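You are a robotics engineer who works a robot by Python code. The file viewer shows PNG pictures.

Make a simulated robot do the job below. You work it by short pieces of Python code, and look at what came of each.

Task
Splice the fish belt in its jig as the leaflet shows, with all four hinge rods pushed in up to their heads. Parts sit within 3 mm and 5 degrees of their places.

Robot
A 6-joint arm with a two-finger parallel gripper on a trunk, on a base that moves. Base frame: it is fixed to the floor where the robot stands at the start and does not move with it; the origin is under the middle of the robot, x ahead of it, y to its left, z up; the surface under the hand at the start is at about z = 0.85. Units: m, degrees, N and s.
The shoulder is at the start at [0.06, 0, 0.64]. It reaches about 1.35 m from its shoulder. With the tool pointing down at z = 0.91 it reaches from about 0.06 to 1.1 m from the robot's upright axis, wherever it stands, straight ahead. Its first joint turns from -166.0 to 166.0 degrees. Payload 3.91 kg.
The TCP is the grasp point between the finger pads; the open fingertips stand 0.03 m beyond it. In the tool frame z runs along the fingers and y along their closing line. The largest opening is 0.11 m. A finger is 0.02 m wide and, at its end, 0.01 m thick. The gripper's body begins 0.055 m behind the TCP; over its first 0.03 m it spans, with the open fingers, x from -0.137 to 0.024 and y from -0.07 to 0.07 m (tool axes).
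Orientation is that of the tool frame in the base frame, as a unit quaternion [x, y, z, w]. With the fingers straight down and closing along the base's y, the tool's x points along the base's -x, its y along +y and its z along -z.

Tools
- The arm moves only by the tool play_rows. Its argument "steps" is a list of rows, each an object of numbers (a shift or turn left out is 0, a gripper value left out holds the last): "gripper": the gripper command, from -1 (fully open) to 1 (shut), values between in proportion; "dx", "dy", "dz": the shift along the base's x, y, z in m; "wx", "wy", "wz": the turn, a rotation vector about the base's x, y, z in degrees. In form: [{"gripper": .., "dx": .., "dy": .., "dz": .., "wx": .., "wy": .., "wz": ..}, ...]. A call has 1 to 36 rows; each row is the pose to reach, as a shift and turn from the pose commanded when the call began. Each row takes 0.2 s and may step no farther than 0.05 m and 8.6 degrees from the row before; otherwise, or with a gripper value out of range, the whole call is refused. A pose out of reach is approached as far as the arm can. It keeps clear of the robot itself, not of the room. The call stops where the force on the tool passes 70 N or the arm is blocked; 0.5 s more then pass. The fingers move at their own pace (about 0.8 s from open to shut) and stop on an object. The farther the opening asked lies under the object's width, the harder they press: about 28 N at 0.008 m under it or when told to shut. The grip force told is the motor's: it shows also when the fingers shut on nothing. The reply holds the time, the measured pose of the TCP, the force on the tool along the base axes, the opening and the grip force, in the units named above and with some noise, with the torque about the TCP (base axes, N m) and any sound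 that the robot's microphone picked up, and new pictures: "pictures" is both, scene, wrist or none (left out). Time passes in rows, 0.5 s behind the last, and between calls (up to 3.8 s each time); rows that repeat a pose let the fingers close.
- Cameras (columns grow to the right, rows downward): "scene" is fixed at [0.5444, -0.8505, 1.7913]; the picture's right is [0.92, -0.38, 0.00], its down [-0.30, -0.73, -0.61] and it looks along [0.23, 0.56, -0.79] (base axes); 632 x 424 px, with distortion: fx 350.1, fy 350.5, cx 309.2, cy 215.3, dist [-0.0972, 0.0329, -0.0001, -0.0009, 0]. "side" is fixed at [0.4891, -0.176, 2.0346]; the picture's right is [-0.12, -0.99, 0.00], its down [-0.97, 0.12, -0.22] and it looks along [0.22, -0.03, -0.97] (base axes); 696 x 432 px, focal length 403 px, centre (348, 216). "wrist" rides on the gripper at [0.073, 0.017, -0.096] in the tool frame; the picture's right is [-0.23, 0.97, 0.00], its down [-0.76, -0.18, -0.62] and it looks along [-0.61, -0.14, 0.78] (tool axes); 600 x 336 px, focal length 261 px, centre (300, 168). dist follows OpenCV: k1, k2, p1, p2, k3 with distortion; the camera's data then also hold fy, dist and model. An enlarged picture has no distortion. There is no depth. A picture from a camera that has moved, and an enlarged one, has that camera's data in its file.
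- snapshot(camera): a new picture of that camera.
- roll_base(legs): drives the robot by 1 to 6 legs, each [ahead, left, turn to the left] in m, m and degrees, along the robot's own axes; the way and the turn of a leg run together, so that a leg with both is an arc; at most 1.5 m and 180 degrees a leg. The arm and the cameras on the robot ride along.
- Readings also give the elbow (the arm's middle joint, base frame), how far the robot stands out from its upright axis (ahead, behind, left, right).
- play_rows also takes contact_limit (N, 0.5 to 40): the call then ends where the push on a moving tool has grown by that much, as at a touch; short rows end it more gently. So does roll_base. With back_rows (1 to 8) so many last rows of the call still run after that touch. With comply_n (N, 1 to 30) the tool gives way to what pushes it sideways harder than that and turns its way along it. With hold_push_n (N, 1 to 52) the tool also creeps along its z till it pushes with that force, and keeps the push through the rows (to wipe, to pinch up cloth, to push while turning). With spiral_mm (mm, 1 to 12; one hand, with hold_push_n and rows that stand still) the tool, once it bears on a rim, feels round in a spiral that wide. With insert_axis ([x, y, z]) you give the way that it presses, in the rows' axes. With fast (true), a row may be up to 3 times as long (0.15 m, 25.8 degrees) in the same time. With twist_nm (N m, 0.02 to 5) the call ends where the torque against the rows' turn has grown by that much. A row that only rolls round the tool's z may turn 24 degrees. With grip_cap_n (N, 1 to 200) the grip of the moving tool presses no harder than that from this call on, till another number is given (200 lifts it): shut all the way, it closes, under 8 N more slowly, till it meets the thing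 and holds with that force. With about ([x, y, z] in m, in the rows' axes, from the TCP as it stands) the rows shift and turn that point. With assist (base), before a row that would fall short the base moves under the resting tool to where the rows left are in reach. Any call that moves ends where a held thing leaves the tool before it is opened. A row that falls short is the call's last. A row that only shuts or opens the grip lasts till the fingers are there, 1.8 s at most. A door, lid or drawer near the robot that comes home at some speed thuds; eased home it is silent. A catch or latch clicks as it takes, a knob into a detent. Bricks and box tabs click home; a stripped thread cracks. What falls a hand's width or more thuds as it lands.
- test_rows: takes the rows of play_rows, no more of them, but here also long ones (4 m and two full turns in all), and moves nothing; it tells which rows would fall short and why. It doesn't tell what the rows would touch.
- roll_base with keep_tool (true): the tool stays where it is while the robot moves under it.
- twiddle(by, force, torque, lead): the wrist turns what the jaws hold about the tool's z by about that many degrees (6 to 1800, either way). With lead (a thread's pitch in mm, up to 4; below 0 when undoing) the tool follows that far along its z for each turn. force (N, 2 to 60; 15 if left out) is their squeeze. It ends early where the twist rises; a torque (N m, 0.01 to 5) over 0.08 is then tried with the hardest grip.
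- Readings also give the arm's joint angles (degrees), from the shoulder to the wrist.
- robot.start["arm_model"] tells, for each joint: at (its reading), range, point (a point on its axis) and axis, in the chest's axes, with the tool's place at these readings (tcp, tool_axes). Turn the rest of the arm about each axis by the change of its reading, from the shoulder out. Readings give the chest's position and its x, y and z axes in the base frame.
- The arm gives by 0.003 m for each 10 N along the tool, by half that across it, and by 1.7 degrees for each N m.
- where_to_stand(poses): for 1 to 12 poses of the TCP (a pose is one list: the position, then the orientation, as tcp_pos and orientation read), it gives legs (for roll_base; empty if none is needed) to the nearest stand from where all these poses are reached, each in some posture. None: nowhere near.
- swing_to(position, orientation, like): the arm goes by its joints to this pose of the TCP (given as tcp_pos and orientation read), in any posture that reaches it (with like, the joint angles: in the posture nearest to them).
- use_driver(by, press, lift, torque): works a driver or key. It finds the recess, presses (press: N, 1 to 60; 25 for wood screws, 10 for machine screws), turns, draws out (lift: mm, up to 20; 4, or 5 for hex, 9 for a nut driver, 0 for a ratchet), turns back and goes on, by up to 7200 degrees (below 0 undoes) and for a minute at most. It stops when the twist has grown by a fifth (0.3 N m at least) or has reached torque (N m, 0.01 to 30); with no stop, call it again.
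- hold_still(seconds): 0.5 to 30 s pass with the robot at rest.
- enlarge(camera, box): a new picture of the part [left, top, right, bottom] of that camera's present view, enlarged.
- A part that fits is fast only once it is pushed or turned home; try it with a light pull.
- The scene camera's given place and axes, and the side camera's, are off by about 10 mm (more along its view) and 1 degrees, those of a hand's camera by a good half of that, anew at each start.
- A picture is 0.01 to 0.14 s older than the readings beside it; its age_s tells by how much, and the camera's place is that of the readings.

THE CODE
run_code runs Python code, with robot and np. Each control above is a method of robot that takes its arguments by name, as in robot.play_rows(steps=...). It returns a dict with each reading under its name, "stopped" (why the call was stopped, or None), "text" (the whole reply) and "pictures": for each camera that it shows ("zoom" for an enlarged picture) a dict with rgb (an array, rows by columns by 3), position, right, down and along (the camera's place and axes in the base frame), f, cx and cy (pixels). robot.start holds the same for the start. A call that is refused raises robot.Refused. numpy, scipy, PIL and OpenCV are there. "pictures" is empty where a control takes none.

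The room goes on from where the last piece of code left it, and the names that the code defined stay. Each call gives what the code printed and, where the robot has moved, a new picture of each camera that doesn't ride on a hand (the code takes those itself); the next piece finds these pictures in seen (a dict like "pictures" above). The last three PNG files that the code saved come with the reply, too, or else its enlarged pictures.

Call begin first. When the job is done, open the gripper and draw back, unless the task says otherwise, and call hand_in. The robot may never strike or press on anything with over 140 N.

Request:
begin()

```text
The code runs in /workdir/runs/start0.
time: 0.0
tcp_pos: [0.5428, 0.3103, 1.1585]
orientation: [-0.001, 1.0, 0.0, 0.001]
contact_force: [-0.7, -0.2, -0.1]
wrist_torque: [0.0, 0.04, -0.01]
finger_gap: 0.1101
gripper_force: 0.0
joint angles: [-32.8, -0.8, 0.0, 81.7, -0.1, 99.0, 32.8]
elbow: [0.0917, 0.0207, 1.2336]
robot x, y, heading: [0.002, 0.0019, 0.0]
stands out: [0.682, 0.305, 0.38, 0.305]
chest position: [0.0619, 0.0007, 0.6389]
chest axes: [[1.0, 0.0, -0.0026], [0.0, 1.0, -0.0011], [0.0026, 0.0011, 1.0]]
at 0 s; pictures: scene, side
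```

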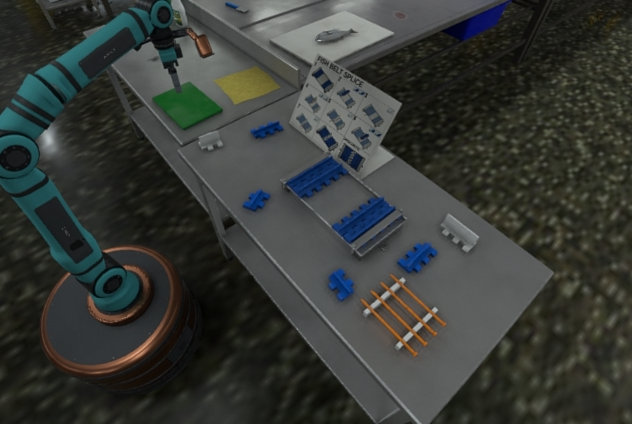

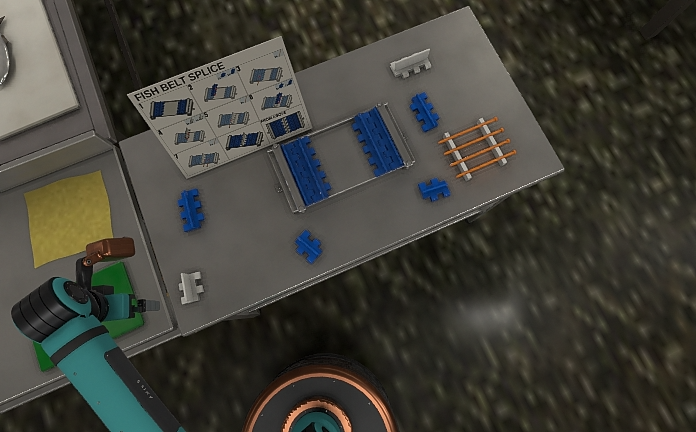

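```python
from PIL import Image
import os
print(robot.start.keys())
print(robot.start['arm_model'])
r=robot.enlarge(camera='side', box=[120,25,320,185])
print(r['text'])
print({k:(v if k!='rgb' else v.shape) for k,v in r['pictures']['zoom'].items()})
r=robot.enlarge(camera='scene', box=[280,50,410,180])
```

```text
dict_keys(['stopped', 'text', 'time', 'tcp_pos', 'orientation', 'contact_force', 'wrist_torque', 'finger_gap', 'gripper_force', 'joint angles', 'elbow', 'robot x, y, heading', 'stands out', 'chest position', 'chest axes', 'pictures', 'arm_model'])
{'at': [-32.77, -0.82, 0.0, 81.68, -0.06, 99.02, 32.75], 'range': [[-164.0, 164.0], [-84.0, 118.0], [0.0, 0.0], [2.0, 147.0], [-164.0, 164.0], [-115.0, 115.0], [-172.0, 172.0]], 'point': [[-0.0013, -0.0005, -0.1493], [-0.0017, -0.0007, 0.0007], [-0.0043, -0.0022, 0.1785], [0.0286, 0.0191, 0.5942], [0.1676, 0.1087, 0.6681], [0.4763, 0.3074, 0.7282], [0.4767, 0.3075, 0.6582]], 'axis': [[0.0026, 0.0011, -1.0], [-0.5413, 0.8409, -0.0005], [0.0, 0.0, 0.0], [-0.5413, 0.8409, -0.0005], [0.8298, 0.5342, 0.1616], [-0.5411, 0.8409, -0.0016], [0.0049, 0.0013, -1.0]], 'slides': [False, False, False, False, False, False, False], 'tcp': [0.4773, 0.3077, 0.5232], 'tool_axes': [[-1.0, -0.0002, -0.0049], [-0.0002, 1.0, 0.0013], [0.0049, 0.0013, -1.0]]}
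2.70 times; it has an f, cx and cy of its own
{'position': array([ 0.4891, -0.176 ,  2.0346]), 'right': array([-0.1212, -0.9926,  0.    ]), 'down': array([-0.9673,  0.1181, -0.2245]), 'along': array([ 0.2229, -0.0272, -0.9745]), 'f': 1087.7, 'cx': 693.6, 'cy': 515.7, 'age_s': 0.022, 'rgb': (432, 696, 3)}
at 0 s; pictures: 002_zoom.png, 003_zoom.png
```

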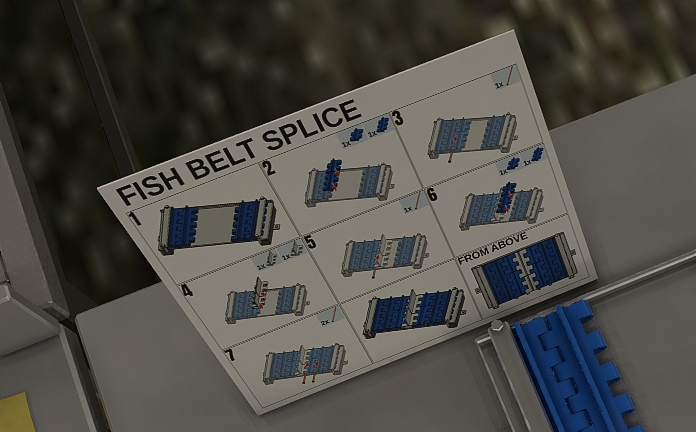

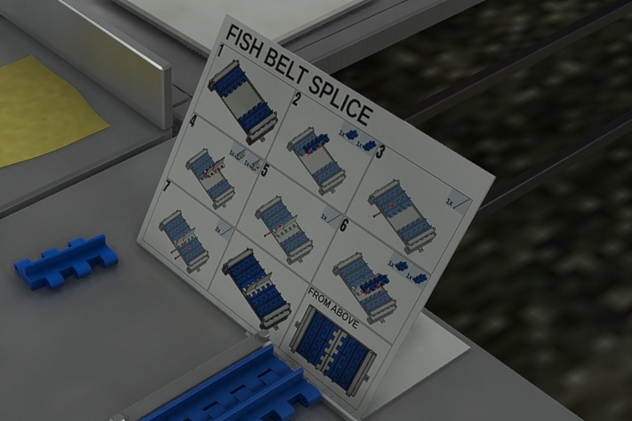

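```python
def zoom(cam,box,name=None,scale=1):
    r=robot.enlarge(camera=cam, box=box)
    p=r['pictures']['zoom']
    if name:
        im=Image.fromarray(p['rgb'])
        if scale!=1: im=im.resize((int(im.width*scale),int(im.height*scale)),Image.LANCZOS)
        im.save(name)
    return p
zoom('side',[140,70,245,135],'a.png',1.6)
zoom('side',[195,50,300,115],'b.png',1.6)
zoom('side',[205,100,310,165],'c.png',1.6)
```

```text
at 0 s; pictures: a.png, b.png, c.png
```

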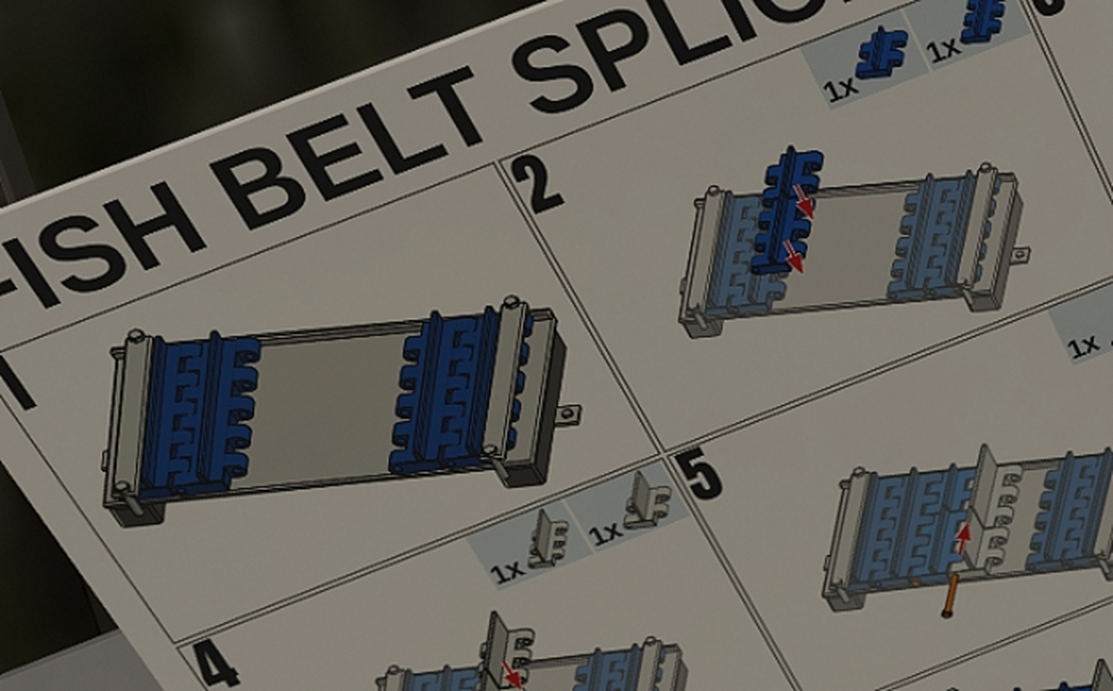

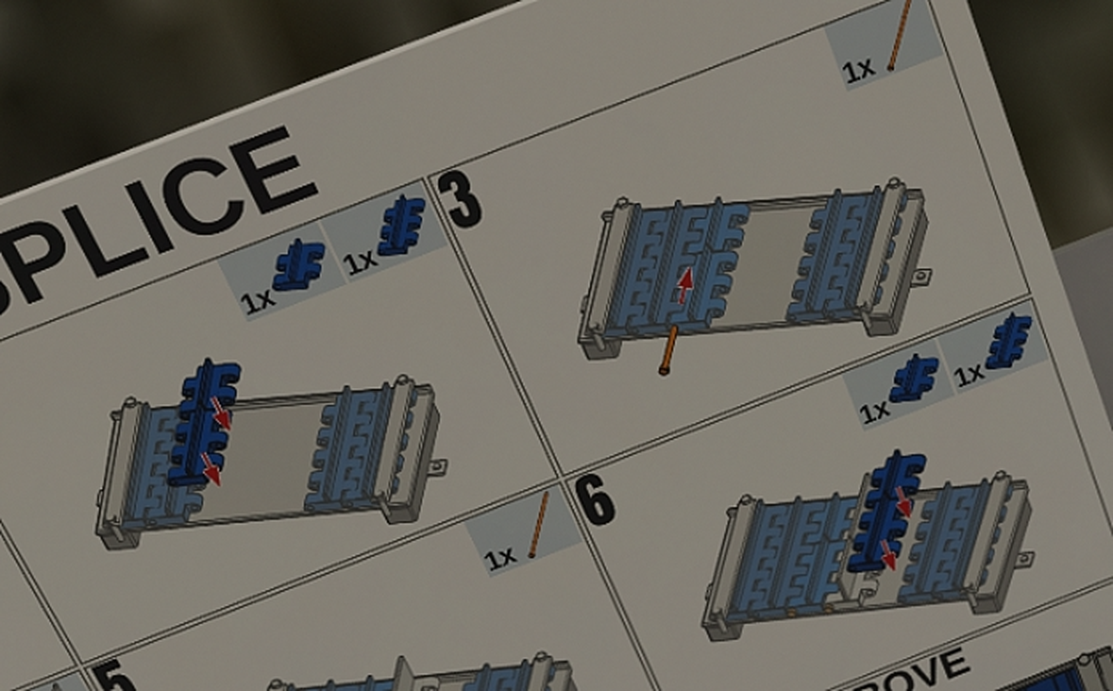

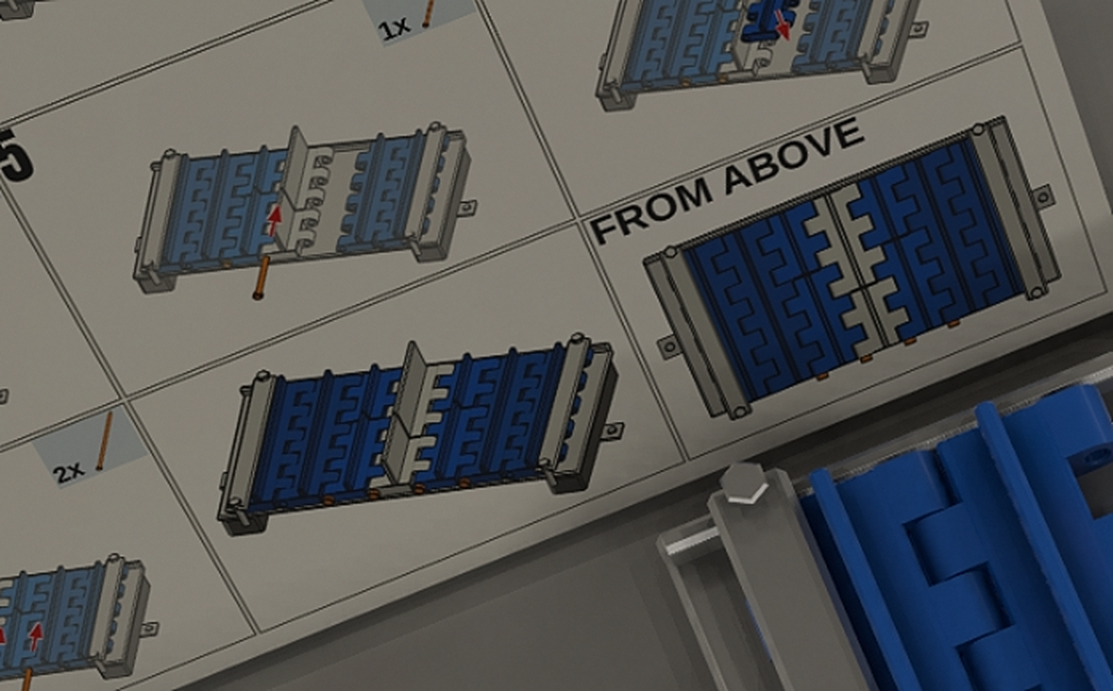

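```python
zoom('side',[260,95,430,220],'a.png',1.6)
zoom('side',[375,40,535,215],'b.png',1.6)
zoom('side',[160,175,340,315],'c.png',1.6)
```

```text
at 0 s; pictures: a.png, b.png, c.png
```

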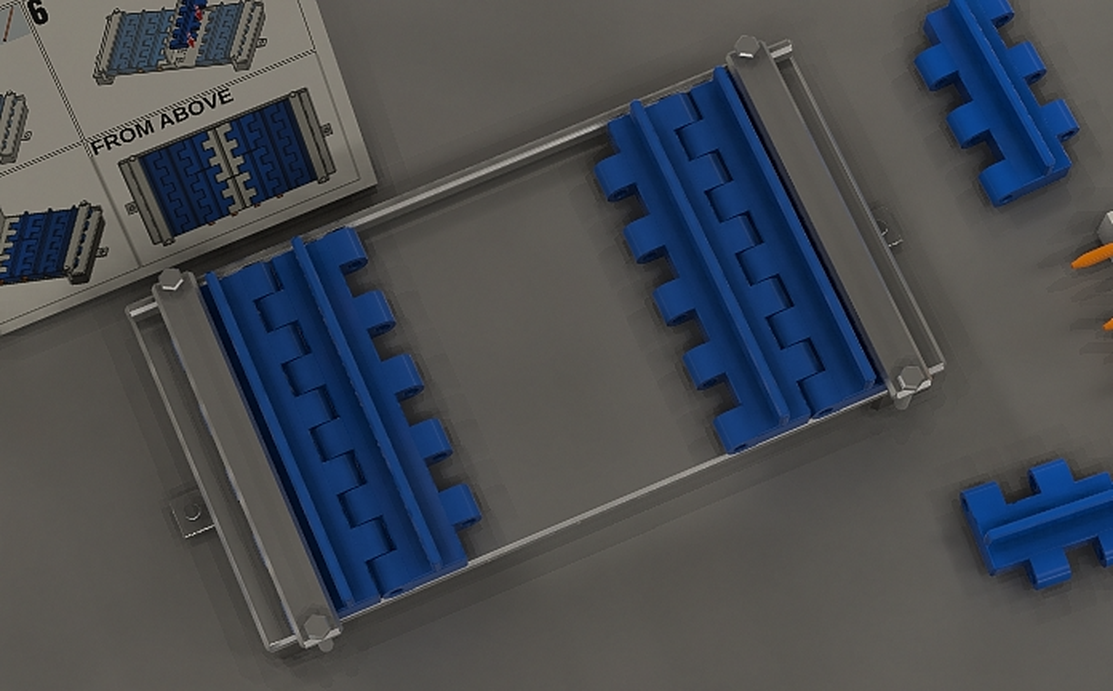

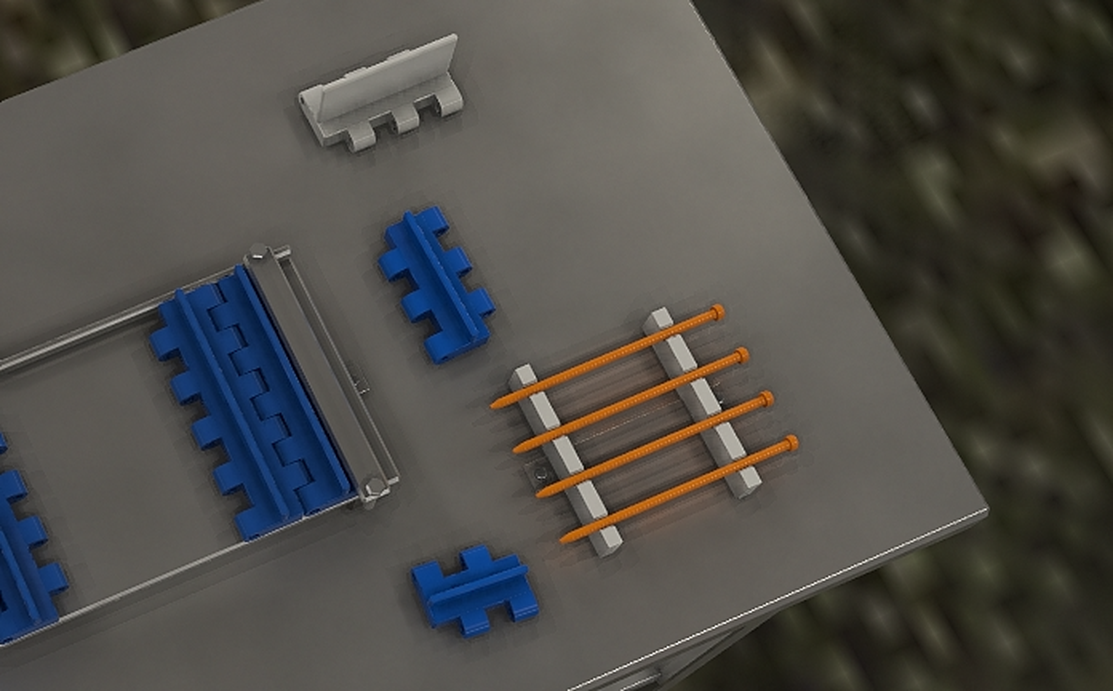

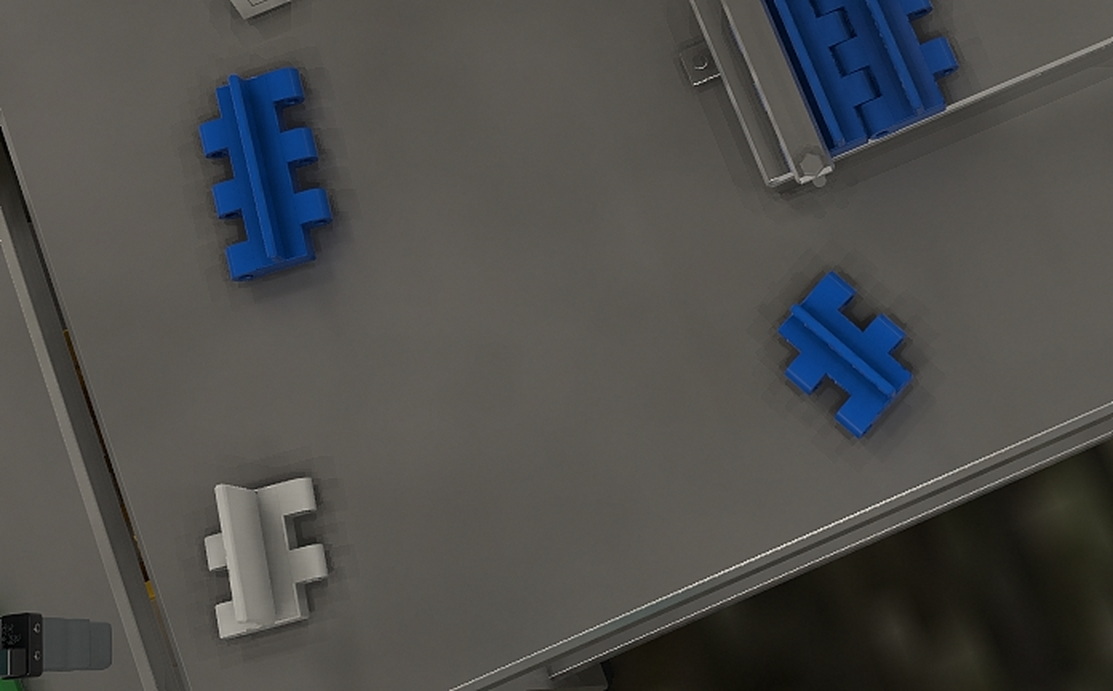

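```python
def zoomb(cam,box,name,scale=2.0,gain=1.6):
    p=zoom(cam,box)
    a=np.clip(p['rgb'].astype(float)*gain,0,255).astype(np.uint8)
    im=Image.fromarray(a); im=im.resize((int(im.width*scale),int(im.height*scale)),Image.LANCZOS); im.save(name)
    return p
zoomb('side',[258,105,312,145],'a.png',1.6)
zoomb('scene',[330,138,378,175],'b.png',1.6)
zoomb('side',[160,110,215,152],'c.png',1.6)
```

```text
at 0 s; pictures: a.png, b.png, c.png
```

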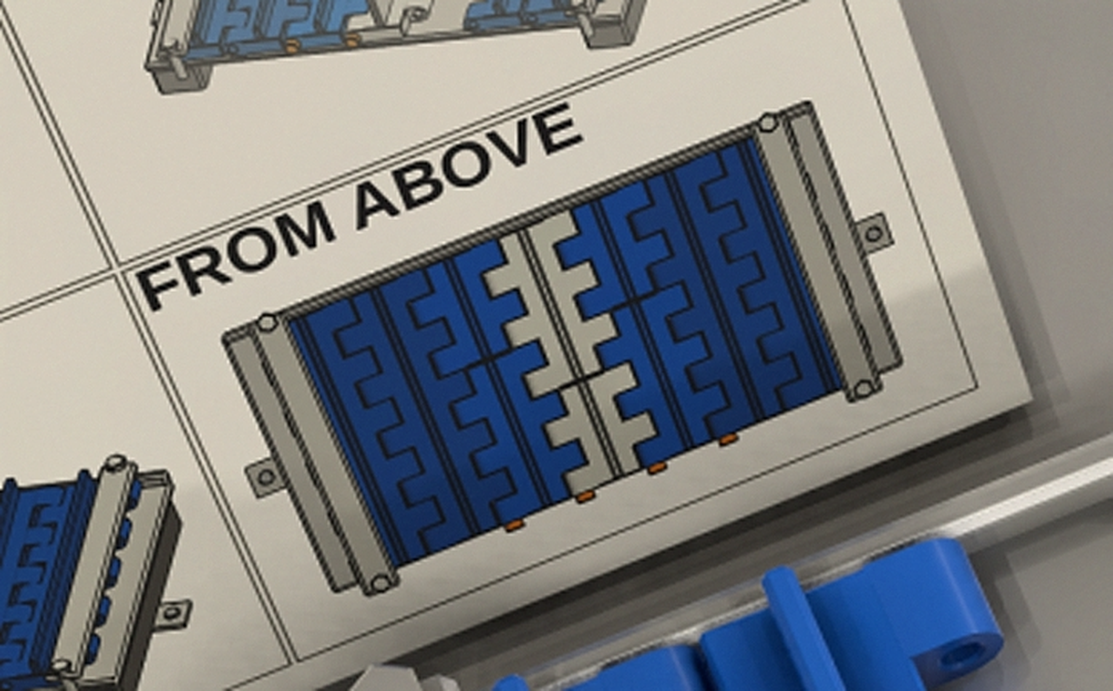

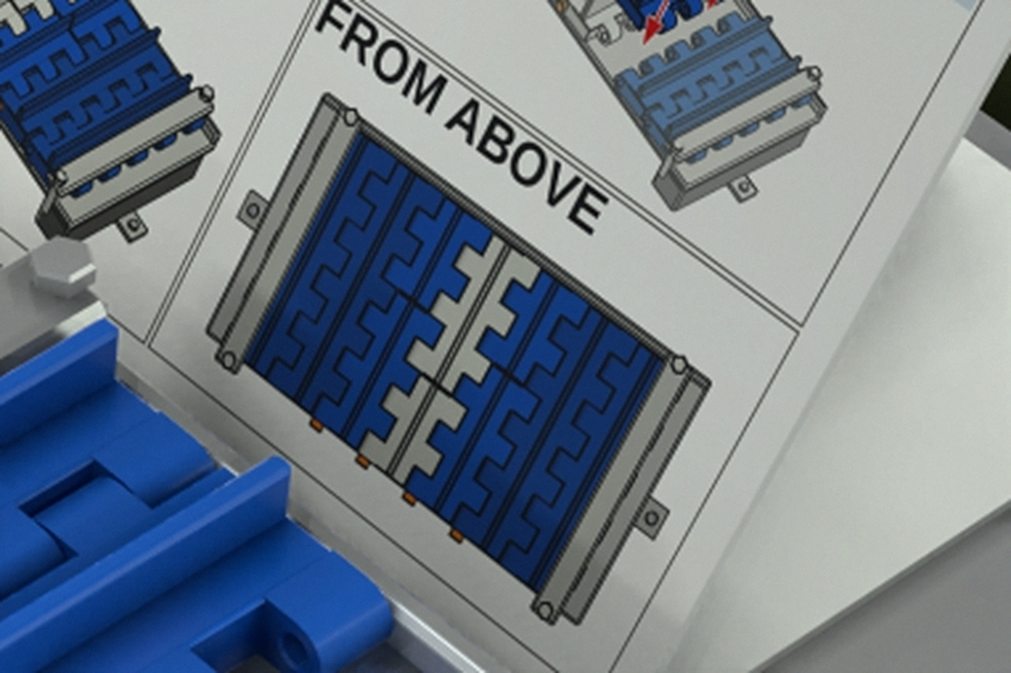

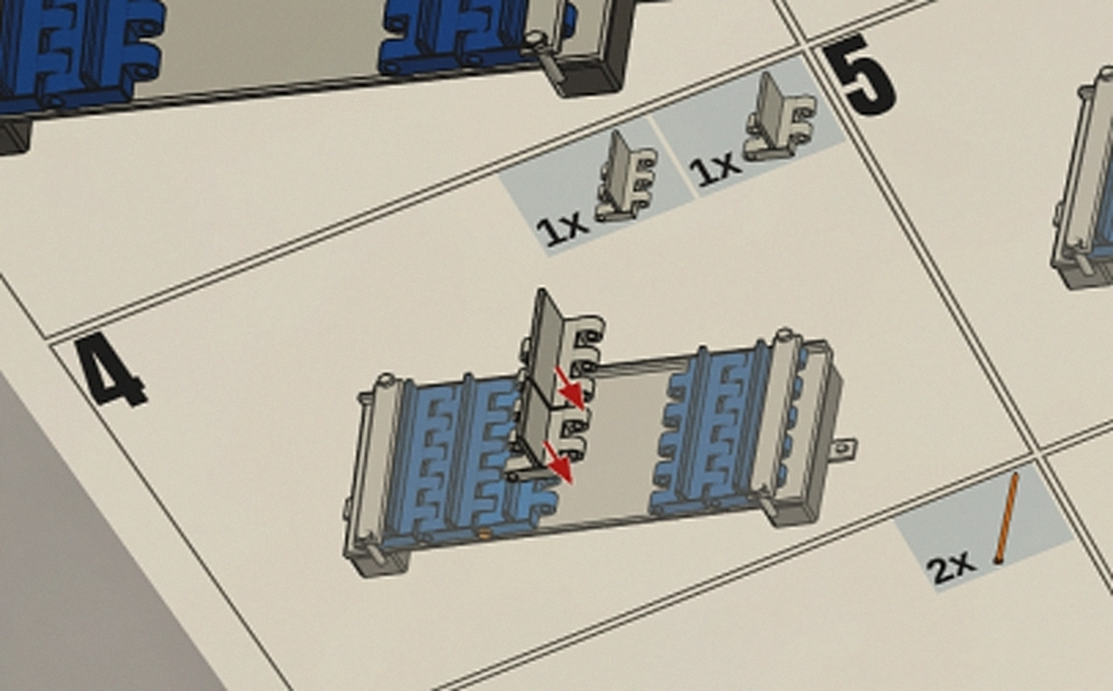

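```python
zoomb('scene',[130,0,240,110],'a.png',1.4,1.3)
zoomb('side',[175,140,232,178],'b.png',1.4)
r=robot.snapshot(camera='wrist')
p=r['pictures']['wrist']; print({k:(v if k!='rgb' else v.shape) for k,v in p.items()})
Image.fromarray(p['rgb']).resize((1200,672),Image.LANCZOS).save('c.png')
```

```text
{'position': array([0.4713, 0.3276, 1.2538]), 'right': array([ 2.279e-01,  9.737e-01, -4.000e-04]), 'down': array([ 0.7623, -0.1782,  0.6221]), 'along': array([ 0.6057, -0.142 , -0.7829]), 'f': 261.0, 'cx': 300.0, 'cy': 168.0, 'age_s': 0.017, 'rgb': (336, 600, 3)}
at 0 s; pictures: a.png, b.png, c.png
```

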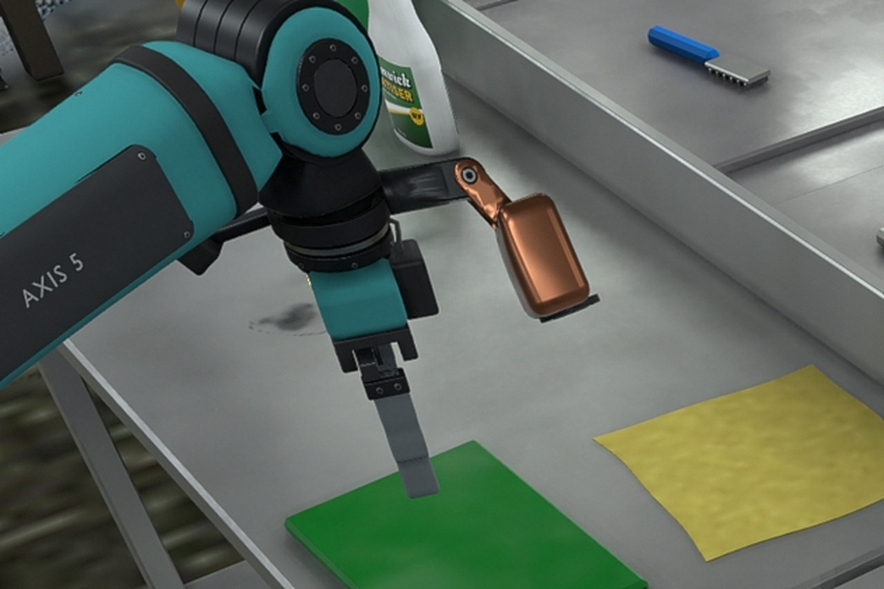

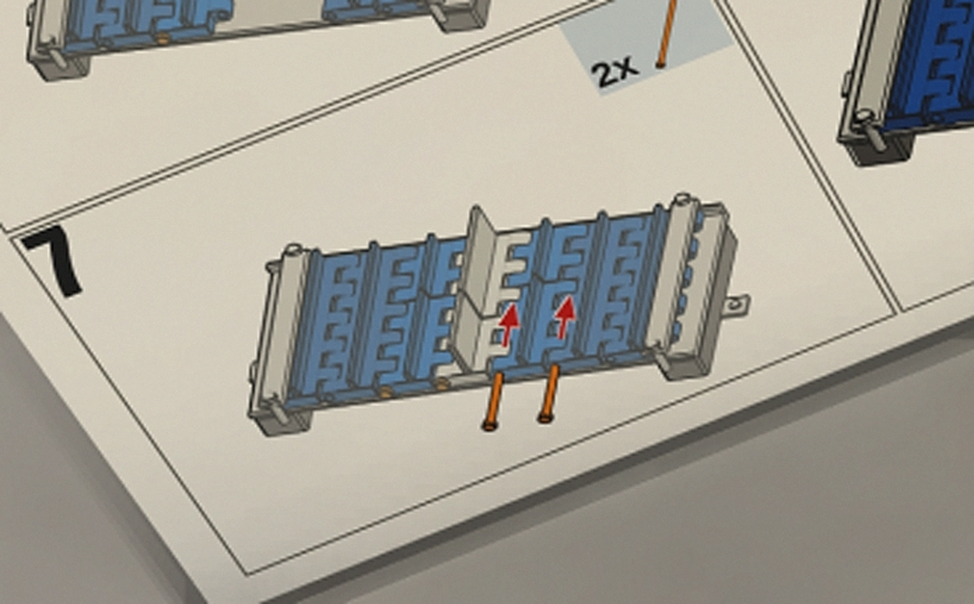

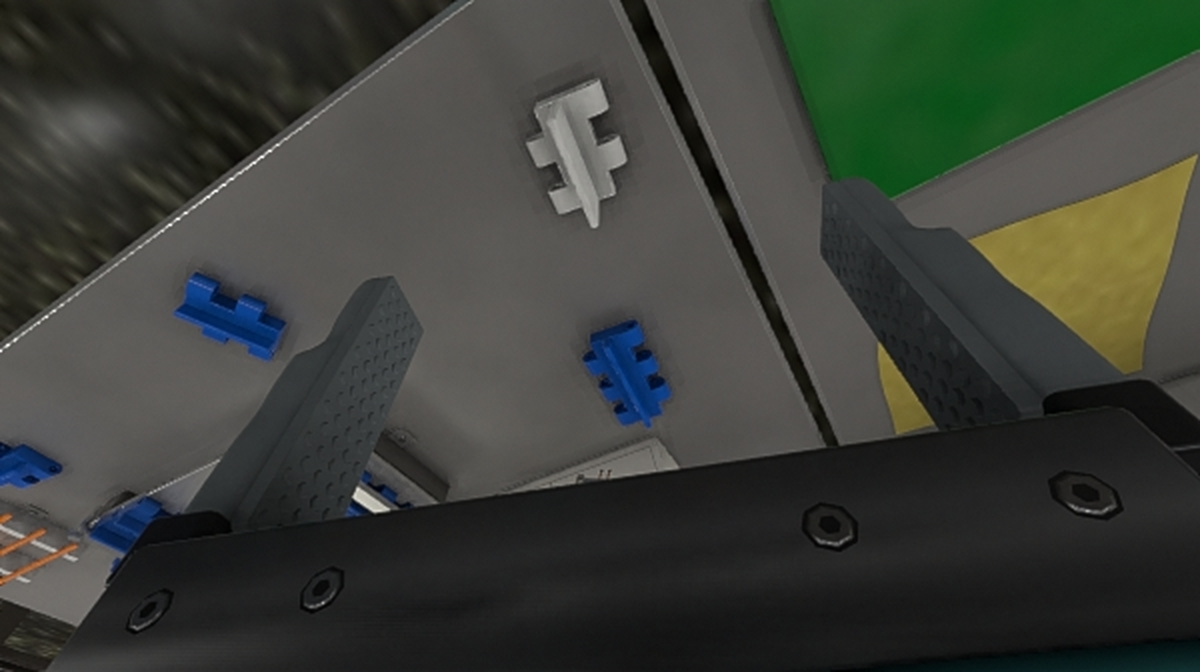

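```python
import cv2
from scipy.spatial.transform import Rotation as Rot
np.set_printoptions(precision=4,suppress=True,linewidth=150)
def camR(p):
    M=np.stack([p['right'],p['down'],p['along']],1).astype(float)
    U,_,Vt=np.linalg.svd(M); return U@Vt
def ray(p,uv):
    uv=np.array(uv,float)
    if 'dist' in p and p['dist'] is not None:
        K=np.array([[p['f'],0,p['cx']],[0,p.get('fy',p['f']),p['cy']],[0,0,1]])
        n=cv2.undistortPoints(uv.reshape(1,1,2),K,np.array(p['dist'],float)).ravel()
    else: n=np.array([(uv[0]-p['cx'])/p['f'],(uv[1]-p['cy'])/p['f']])
    d=camR(p)@np.array([n[0],n[1],1]); return np.array(p['position'],float),d/np.linalg.norm(d)
def onz(p,uv,z):
    o,d=ray(p,uv); return o+d*(z-o[2])/d[2]
def tri(obs):
    A=np.zeros((3,3));b=np.zeros(3);rs=[ray(p,uv) for p,uv in obs]
    for o,d in rs:
        M=np.eye(3)-np.outer(d,d);A+=M;b+=M@o
    X=np.linalg.solve(A,b)
    return X,[round(float(np.linalg.norm(np.cross(X-o,d)))*1000,2) for o,d in rs]
S0=robot.start['pictures']
print({k:(v if k!='rgb' else v.shape) for k,v in S0['scene'].items()})
for n,a,b in [('leafTL',(127,95),(318,55)),('leafTR',(281,37),(404,103)),('leafBL',(163,179),(289,124)),('leafBR',(312,129),(360,177)),('tabNR',(565,170),(424,426)),('tabFR',(470,6),(553,272)),('tabNL',(180,335),(179,151)),
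  ('boltFL',(279,146),(329,154)),('boltNL',(301,209),(284,181)),('boltFR',(378,104),(398,209)),('boltNR',(407,164),(353,245))]:
    print(n,*tri([(S0['side'],a),(S0['scene'],b)]))
zoomb('scene',[270,140,420,270],'a.png',1.8,1.4)
zoomb('scene',[320,200,490,370],'b.png',1.8,1.4)
```

```text
{'position': array([ 0.5444, -0.8505,  1.7913]), 'right': array([ 0.9234, -0.3837,  0.    ]), 'down': array([-0.3042, -0.7321, -0.6095]), 'along': array([ 0.2339,  0.5628, -0.7928]), 'f': 350.1, 'cx': 309.2, 'cy': 215.3, 'fy': 350.5, 'dist': array([-0.0972,  0.0329, -0.0001, -0.0009,  0.    ]), 'model': 'radial', 'age_s': 0.019, 'rgb': (424, 632, 3)}
leafTL [1.0601 0.2999 1.138 ] [1.81, 1.81]
leafTR [ 1.1835 -0.089   1.139 ] [4.42, 4.42]
leafBL [0.9557 0.3612 0.8062] [6.05, 6.05]
leafBR [ 1.0332 -0.1322  0.9024] [2.71, 2.71]
tabNR [ 0.8168 -0.8719  0.8882] [3.7, 3.7]
tabFR [ 1.4035 -0.6922  0.8956] [2.12, 2.12]
tabNL [0.4704 0.2954 0.8697] [4.92, 4.92]
boltFL [ 0.9606 -0.0351  0.9569] [2.59, 2.59]
boltNL [ 0.7753 -0.0781  0.9365] [0.95, 0.95]
boltFR [ 1.06   -0.3349  0.9492] [3.17, 3.17]
boltNR [ 0.8715 -0.3937  0.9387] [0.09, 0.09]
at 0 s; pictures: a.png, b.png
```

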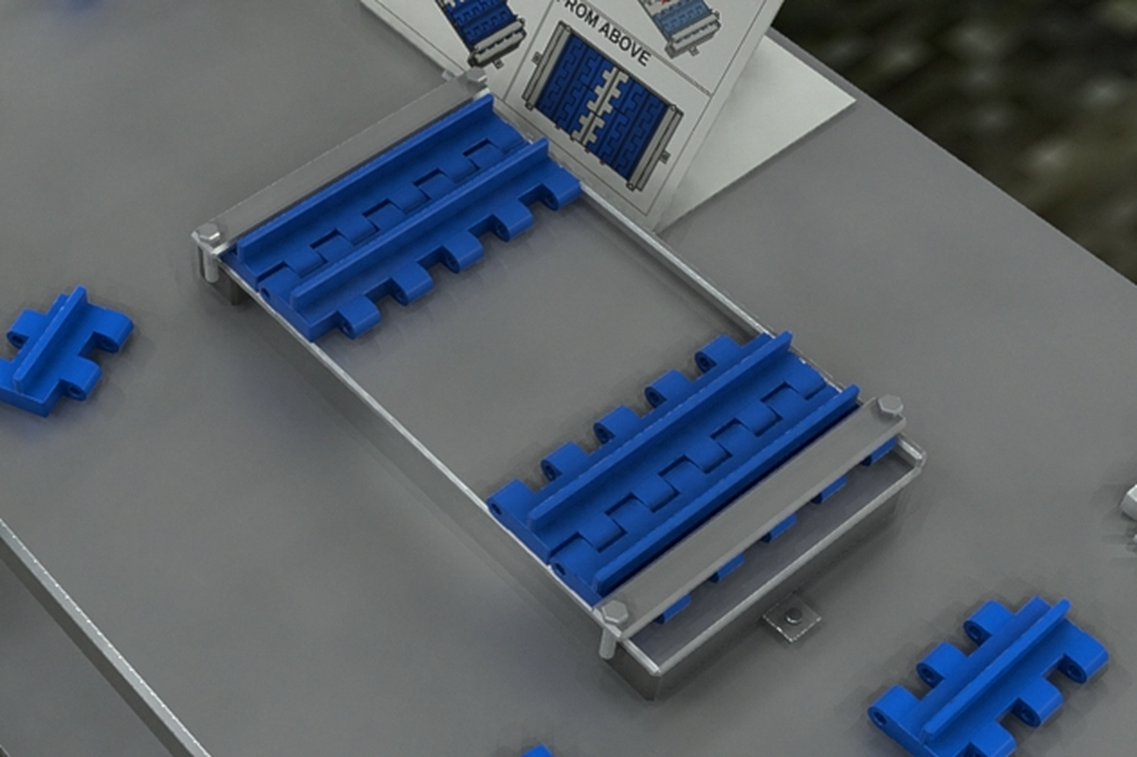

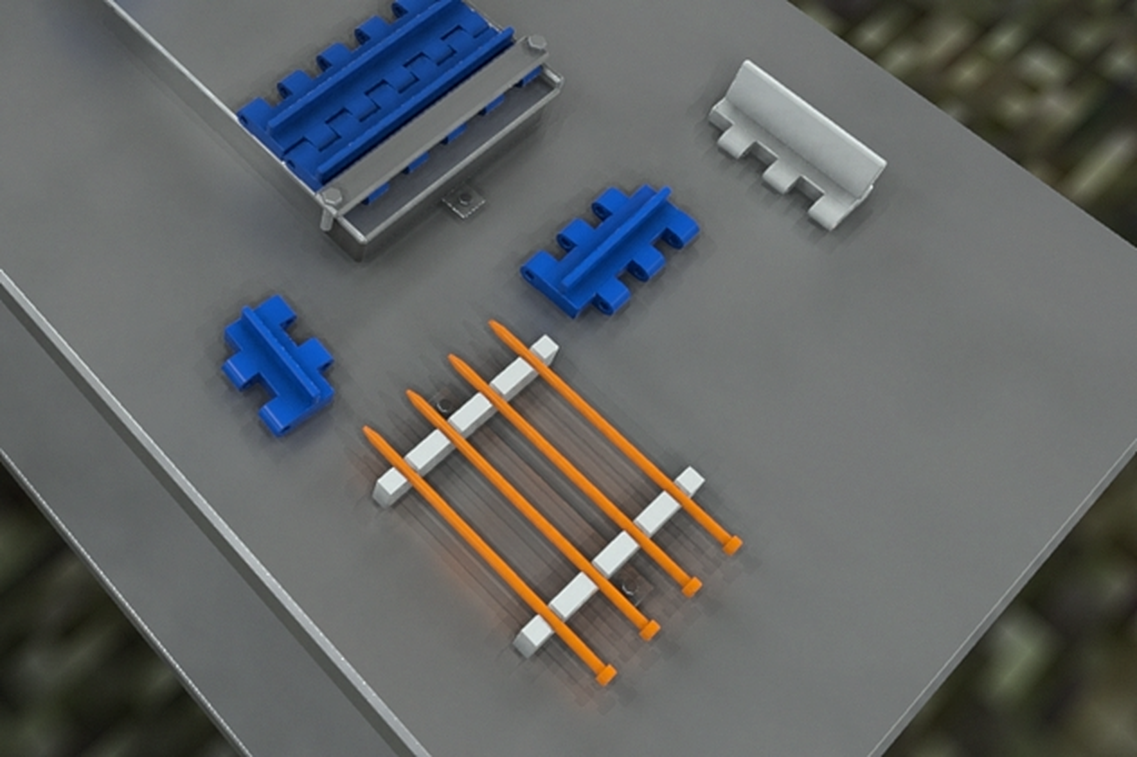

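```python
qd=[0,1,0,0]
print(robot.where_to_stand(poses=[[1.237,-0.472,0.9]+qd,[0.833,0.257,0.9]+qd,[0.605,0.267,0.9]+qd,[0.918,-0.63,0.9]+qd])['text'])
r=robot.roll_base(legs=[[0,-0.37,0],[0.2,0,0]])
print(r['text'])
```

```text
legs: [[0.375, -0.375, 0.0]]
time: 3.6
tcp_pos: [0.743, -0.0599, 1.1603]
orientation: [-0.003, 1.0, -0.001, 0.0]
contact_force: [0.7, 0.4, 1.2]
wrist_torque: [0.02, -0.01, 0.02]
finger_gap: 0.1101
gripper_force: 0.1
joint angles: [-32.9, -0.9, 0.0, 81.7, -0.1, 99.1, 32.8]
elbow: [0.2925, -0.353, 1.2313]
robot x, y, heading: [0.2012, -0.3678, 0.2]
stands out: [0.68, 0.305, 0.38, 0.305]
chest position: [0.2631, -0.3708, 0.6398]
chest axes: [[1.0, 0.0047, -0.0022], [-0.0047, 1.0, -0.001], [0.0022, 0.001, 1.0]]
at 4 s; pictures: scene, side
```

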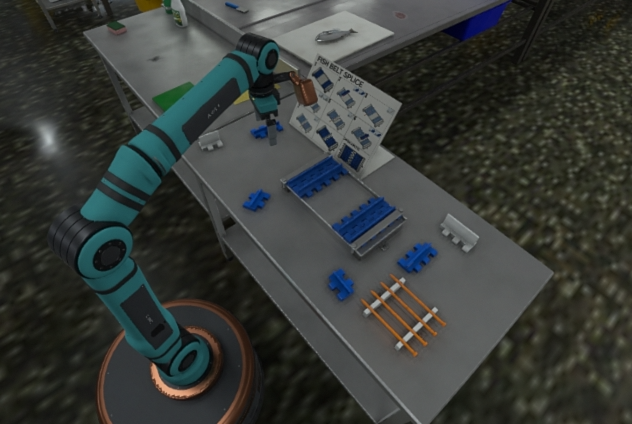

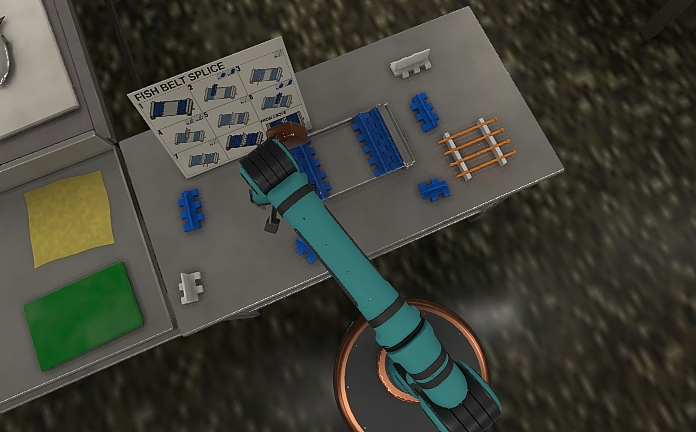

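```python
P=[];Q=[]
for i in range(8):
    r=robot.hold_still(seconds=0.5); P.append(r['tcp_pos']); Q.append(r['orientation'])
P=np.array(P);Q=np.array(Q)
print(P,Q,P.std(0),sep='\n'); print(r['text'])
print(repr(r['tcp_pos']),repr(r['orientation']))
for i in range(3):
    s=robot.snapshot(camera='wrist'); print(s.keys()); print({k:(v if k!='rgb' else v.shape) for k,v in s['pictures']['wrist'].items()})
import time
```

```text
[[ 0.7443 -0.0584  1.1602]
 [ 0.7443 -0.0584  1.1601]
 [ 0.7443 -0.0584  1.1601]
 [ 0.7443 -0.0584  1.1601]
 [ 0.7443 -0.0584  1.1601]
 [ 0.7443 -0.0584  1.1601]
 [ 0.7443 -0.0584  1.1601]
 [ 0.7443 -0.0584  1.1601]]
[[-0.003  1.    -0.001 -0.001]
 [-0.003  1.    -0.001 -0.001]
 [-0.003  1.    -0.001 -0.001]
 [-0.003  1.    -0.001 -0.001]
 [-0.003  1.    -0.001 -0.001]
 [-0.003  1.    -0.001 -0.001]
 [-0.003  1.    -0.001 -0.001]
 [-0.003  1.    -0.001 -0.001]]
[0. 0. 0.]
time: 7.7
tcp_pos: [0.7443, -0.0584, 1.1601]
orientation: [-0.003, 1.0, -0.001, -0.001]
contact_force: [0.4, -0.3, 0.7]
mean force: [0.02, 0.09, 0.13]
wrist_torque: [0.03, -0.03, -0.02]
finger_gap: 0.1101
gripper_force: 0.1
joint angles: [-32.8, -0.8, 0.0, 81.6, -0.1, 99.2, 32.8]
elbow: [0.2951, -0.3532, 1.234]
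robot x, y, heading: [0.2011, -0.3678, 0.2]
stands out: [0.681, 0.305, 0.38, 0.305]
chest position: [0.2633, -0.3707, 0.6398]
chest axes: [[1.0, 0.0047, -0.0026], [-0.0047, 1.0, -0.0011], [0.0026, 0.0011, 1.0]]
[0.7443, -0.0584, 1.1601] [-0.003, 1.0, -0.001, -0.001]
dict_keys(['stopped', 'text', 'taken', 'pictures'])
{'position': array([ 0.6716, -0.0431,  1.255 ]), 'right': array([ 0.2219,  0.975 , -0.0019]), 'down': array([ 0.763 , -0.1725,  0.623 ]), 'along': array([ 0.6071, -0.1397, -0.7823]), 'f': 261.0, 'cx': 300.0, 'cy': 168.0, 'age_s': 0.015, 'rgb': (336, 600, 3)}
dict_keys(['stopped', 'text', 'taken', 'pictures'])
{'position': array([ 0.6716, -0.0431,  1.255 ]), 'right': array([ 0.2219,  0.975 , -0.0019]), 'down': array([ 0.763 , -0.1725,  0.623 ]), 'along': array([ 0.6071, -0.1397, -0.7823]), 'f': 261.0, 'cx': 300.0, 'cy': 168.0, 'age_s': 0.015, 'rgb': (336, 600, 3)}
dict_keys(['stopped', 'text', 'taken', 'pictures'])
{'position': array([ 0.6716, -0.0431,  1.255 ]), 'right': array([ 0.2219,  0.975 , -0.0019]), 'down': array([ 0.763 , -0.1725,  0.623 ]), 'along': array([ 0.6071, -0.1397, -0.7823]), 'f': 261.0, 'cx': 300.0, 'cy': 168.0, 'age_s': 0.015, 'rgb': (336, 600, 3)}
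at 8 s; pictures: scene, side
```

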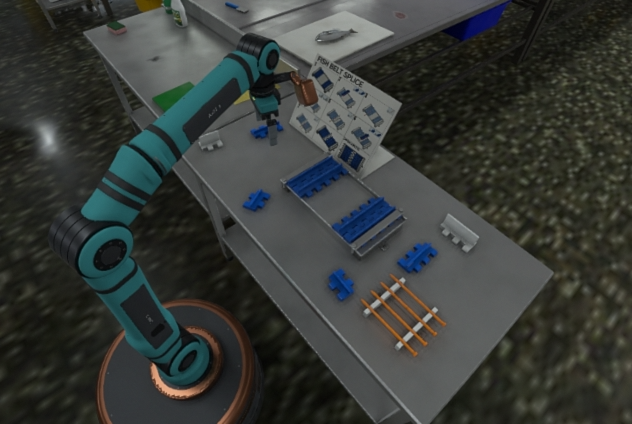

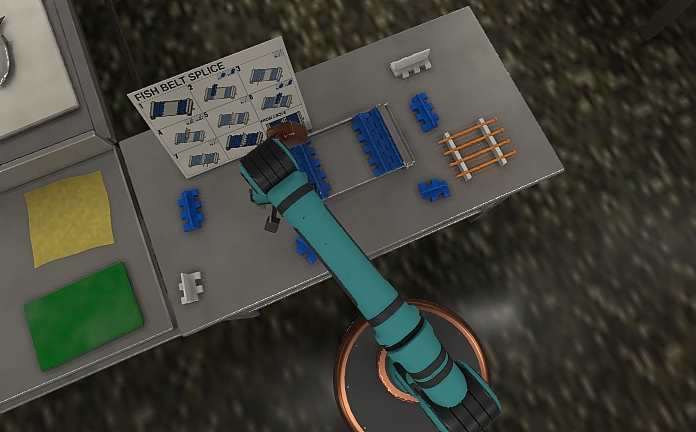

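```python
import pickle
R0=np.diag([-1.,1,-1])
def Rz(a): return Rot.from_euler('z',a,degrees=True).as_matrix()
def Ry(a): return Rot.from_euler('y',a,degrees=True).as_matrix()
def Rx(a): return Rot.from_euler('x',a,degrees=True).as_matrix()
def ori(yaw,tilt=0,roll=0): return Rz(yaw)@Rx(roll)@Ry(-tilt)@R0
class St: pass
st=St(); st.p=np.array(r['tcp_pos']); st.R=Rot.from_quat(r['orientation']).as_matrix(); st.last=r
def meas(r=None):
    r=r or st.last
    return np.array(r['tcp_pos']),Rot.from_quat(r['orientation']).as_matrix()
def brief(r):
    p,R=meas(r)
    e=Rot.from_matrix(R@st.R.T).as_rotvec(degrees=True)
    s=f"t={r['time']} p={p} err_mm={np.round((p-st.p)*1000,1)} erot={np.round(e,2)} F={r['contact_force']} T={r['wrist_torque']} gap={r['finger_gap']} gf={r['gripper_force']}"
    if 'mean force' in r: s+=f" mF={r['mean force']}"
    if r['stopped']: s+=f" STOP:{r['stopped']}"
    for l in r['text'].split('\n'):
        if 'sound' in l.lower() or 'heard' in l.lower(): s+=' | '+l
    print(s)
def mkrows(p,R,step=0.035,astep=7.0,n=None,grip=None,ease=True):
    dp=np.array(p)-st.p; rv=Rot.from_matrix(R@st.R.T).as_rotvec(degrees=True)
    N=n or max(1,int(np.ceil(max(np.linalg.norm(dp)/step,np.linalg.norm(rv)/astep))))
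    if ease and N>=2:
        w=np.array([0.4]+[1]*(N-1)+[0.6,0.2]) ; fr=np.cumsum(w)/w.sum()
    else: fr=np.arange(1,N+1)/N
    rows=[]
    for f in fr:
        d=dict(dx=dp[0]*f,dy=dp[1]*f,dz=dp[2]*f,wx=rv[0]*f,wy=rv[1]*f,wz=rv[2]*f)
        d={k:float(v) for k,v in d.items()}
        if grip is not None: d['gripper']=float(grip)
        rows.append(d)
    return rows
def move(p=None,R=None,step=0.035,astep=7.0,n=None,grip=None,hold=0,quiet=False,ease=True,**kw):
    p=st.p.copy() if p is None else np.array(p,float); R=st.R.copy() if R is None else R
    rows=mkrows(p,R,step,astep,n,grip,ease)
    if len(rows)+hold>36:
        pm=(st.p+p)/2; Rm=Rot.from_rotvec(Rot.from_matrix(R@st.R.T).as_rotvec()/2).as_matrix()@st.R
        r=move(pm,Rm,step,astep,None if n is None else n//2,grip,0,True,ease,**kw)
        if r['stopped']: brief(r); return r
        return move(p,R,step,astep,None if n is None else n//2,grip,hold,quiet,ease,**kw)
    rows+= [rows[-1]]*hold
    r=robot.play_rows(steps=rows,**kw); st.last=r
    if r['stopped']:
        st.p,st.R=meas(r)
    else: st.p,st.R=p,R
    if not quiet or r['stopped']: brief(r)
    return r
def still(t=0.5,quiet=False):
    r=robot.hold_still(seconds=t); st.last=r
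    if not quiet: brief(r)
    return r
def wsnap(name=None,scale=2,gain=1.3):
    p=robot.snapshot(camera='wrist')['pictures']['wrist']
    if name: save(p['rgb'],name,scale,gain)
    return p
def save(a,name,scale=2,gain=1.0):
    a=np.clip(a.astype(float)*gain,0,255).astype(np.uint8)
    im=Image.fromarray(a); im=im.resize((int(im.width*scale),int(im.height*scale)),Image.LANCZOS); im.save(name)
views=[]
move([0.80,-0.27,1.12],ori(16,-15),hold=2); still()
views.append(wsnap('a.png'))
print(st.last['text'])
```

```text
t=10.7 p=[ 0.7985 -0.2726  1.1203] err_mm=[-1.5 -2.6  0.3] erot=[ 0.01 -0.15 -0.23] F=[0.6, -0.5, -1.0] T=[-0.04, -0.02, 0.02] gap=0.1101 gf=0.1 mF=[-0.3, -0.3, -0.1]
t=11.2 p=[ 0.7986 -0.2725  1.1202] err_mm=[-1.4 -2.5  0.2] erot=[ 0.01 -0.15 -0.23] F=[0.0, 0.0, 0.0] T=[0.0, -0.03, -0.01] gap=0.1101 gf=0.0 mF=[-0.06, 0.12, 0.22]
time: 11.2
tcp_pos: [0.7986, -0.2725, 1.1202]
orientation: [-0.136, 0.982, -0.018, -0.128]
contact_force: [0.0, 0.0, 0.0]
mean force: [-0.06, 0.12, 0.22]
wrist_torque: [0.0, -0.03, -0.01]
finger_gap: 0.1101
gripper_force: 0.0
joint angles: [-10.7, 0.5, 0.0, 85.1, -1.3, 109.0, -5.1]
elbow: [0.3144, -0.365, 1.2359]
robot x, y, heading: [0.2011, -0.3678, 0.2]
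stands out: [0.763, 0.305, 0.305, 0.305]
chest position: [0.2636, -0.3712, 0.6398]
chest axes: [[1.0, 0.0047, -0.003], [-0.0047, 1.0, -0.0004], [0.003, 0.0004, 1.0]]
at 11 s; pictures: scene, side, a.png
```

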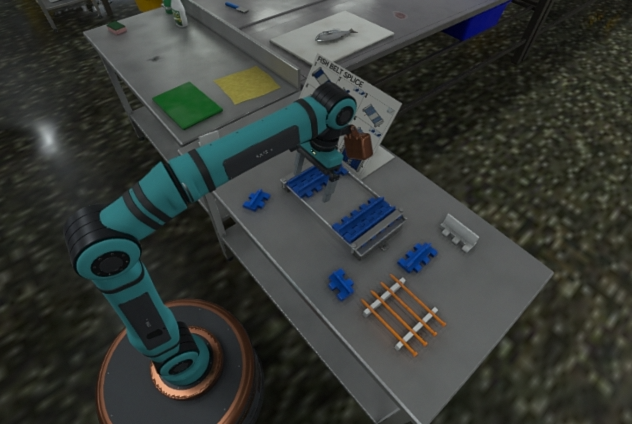

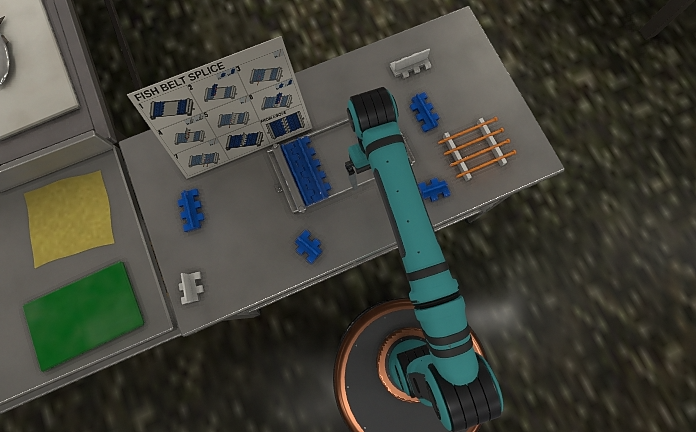

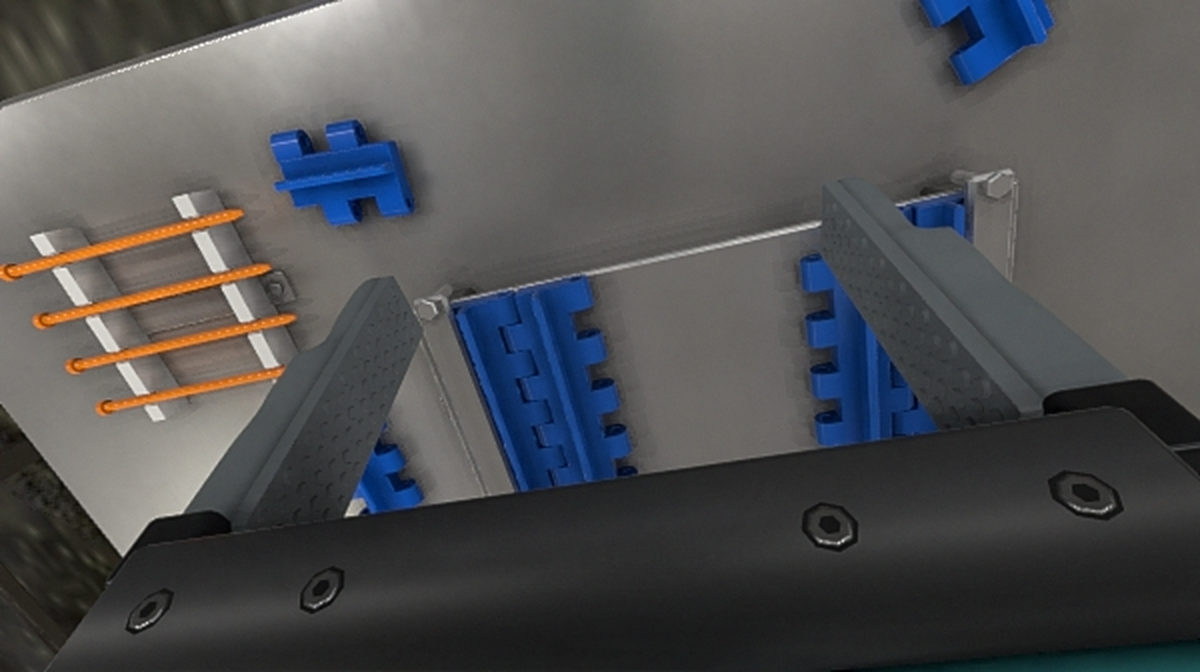

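```python
st.p,st.R=meas()
SZ={'wrist':(600,336,261.,300.,168.),'side':(696,432,403.,348.,216.),'scene':(632,424,350.1,309.2,215.3)}
def hires(cam='wrist',box=None,k=3):
    W,H,f,cx,cy=SZ[cam]
    if box is None: box=[0,0,600,280]
    tw,th=W/k,H/k
    mw,mh=(0,0) if cam!='scene' else (tw*0.1,th*0.1)
    nx=int(np.ceil((box[2]-box[0]-tw)/(tw*0.96-mw)-1e-6))+1; ny=int(np.ceil((box[3]-box[1]-th)/(th*0.96-mh)-1e-6))+1
    xs=np.linspace(box[0],max(box[0],box[2]-tw),max(nx,1)); ys=np.linspace(box[1],max(box[1],box[3]-th),max(ny,1))
    tiles=[]
    for y in ys:
        for x in xs:
            x=min(max(x,0),W-tw); y=min(max(y,0),H-th)
            tiles.append(robot.enlarge(camera=cam,box=[float(x),float(y),float(x+tw),float(y+th)])['pictures']['zoom'])
    F=tiles[0]['f']
    l=min(-t['cx']*F/t['f'] for t in tiles); tp=min(-t['cy']*F/t['f'] for t in tiles)
    rr=max((W-t['cx'])*F/t['f'] for t in tiles); bt=max((H-t['cy'])*F/t['f'] for t in tiles)
    OW,OH=int(round(rr-l)),int(round(bt-tp))
    out=np.zeros((OH,OW,3),np.uint8)
    for t in tiles:
        s=F/t['f']
        # continuous coords (pixel centre at +0.5)
        M=np.array([[s,0,(0.5-t['cx'])*s-l-0.5],[0,s,(0.5-t['cy'])*s-tp-0.5]])
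        w=cv2.warpAffine(t['rgb'],M,(OW,OH),flags=cv2.INTER_CUBIC,borderMode=cv2.BORDER_REPLICATE)
        m=cv2.warpAffine(np.full((H,W),255,np.uint8),M,(OW,OH),flags=cv2.INTER_NEAREST)>0
        out[m]=w[m]
    d={k_:tiles[-1][k_] for k_ in ('position','right','down','along')}
    d.update(rgb=out,f=F,cx=-l-0.5,cy=-tp-0.5,cam=cam)   # index coords
    return d
t0=time.time()
h=hires('wrist',None,3); print(time.time()-t0,h['rgb'].shape,h['f'],h['cx'],h['cy'])
z=robot.enlarge(camera='wrist',box=[200,112,400,224]); print(z['text'],{k:(v if k!='rgb' else v.shape) for k,v in z['pictures']['zoom'].items()})
save(h['rgb'],'a.png',1,1.3)
still()
```

```text
8.736729383468628 (840, 1800, 3) 782.9 899.5 503.5
3.00 times; it has an f, cx and cy of its own {'position': array([ 0.7506, -0.2705,  1.232 ]), 'right': array([-0.054 ,  0.9968, -0.0595]), 'down': array([0.91  , 0.0736, 0.4081]), 'along': array([ 0.4112, -0.0321, -0.911 ]), 'f': 782.9, 'cx': 300.0, 'cy': 168.0, 'age_s': 0.018, 'rgb': (336, 600, 3)}
t=11.7 p=[ 0.7985 -0.2725  1.1203] err_mm=[-0.1  0.   0.1] erot=[0. 0. 0.] F=[-0.6, 0.1, 0.0] T=[0.02, 0.01, 0.0] gap=0.1101 gf=0.1 mF=[0.01, 0.01, 0.0]
at 12 s; pictures: scene, side, a.png
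```

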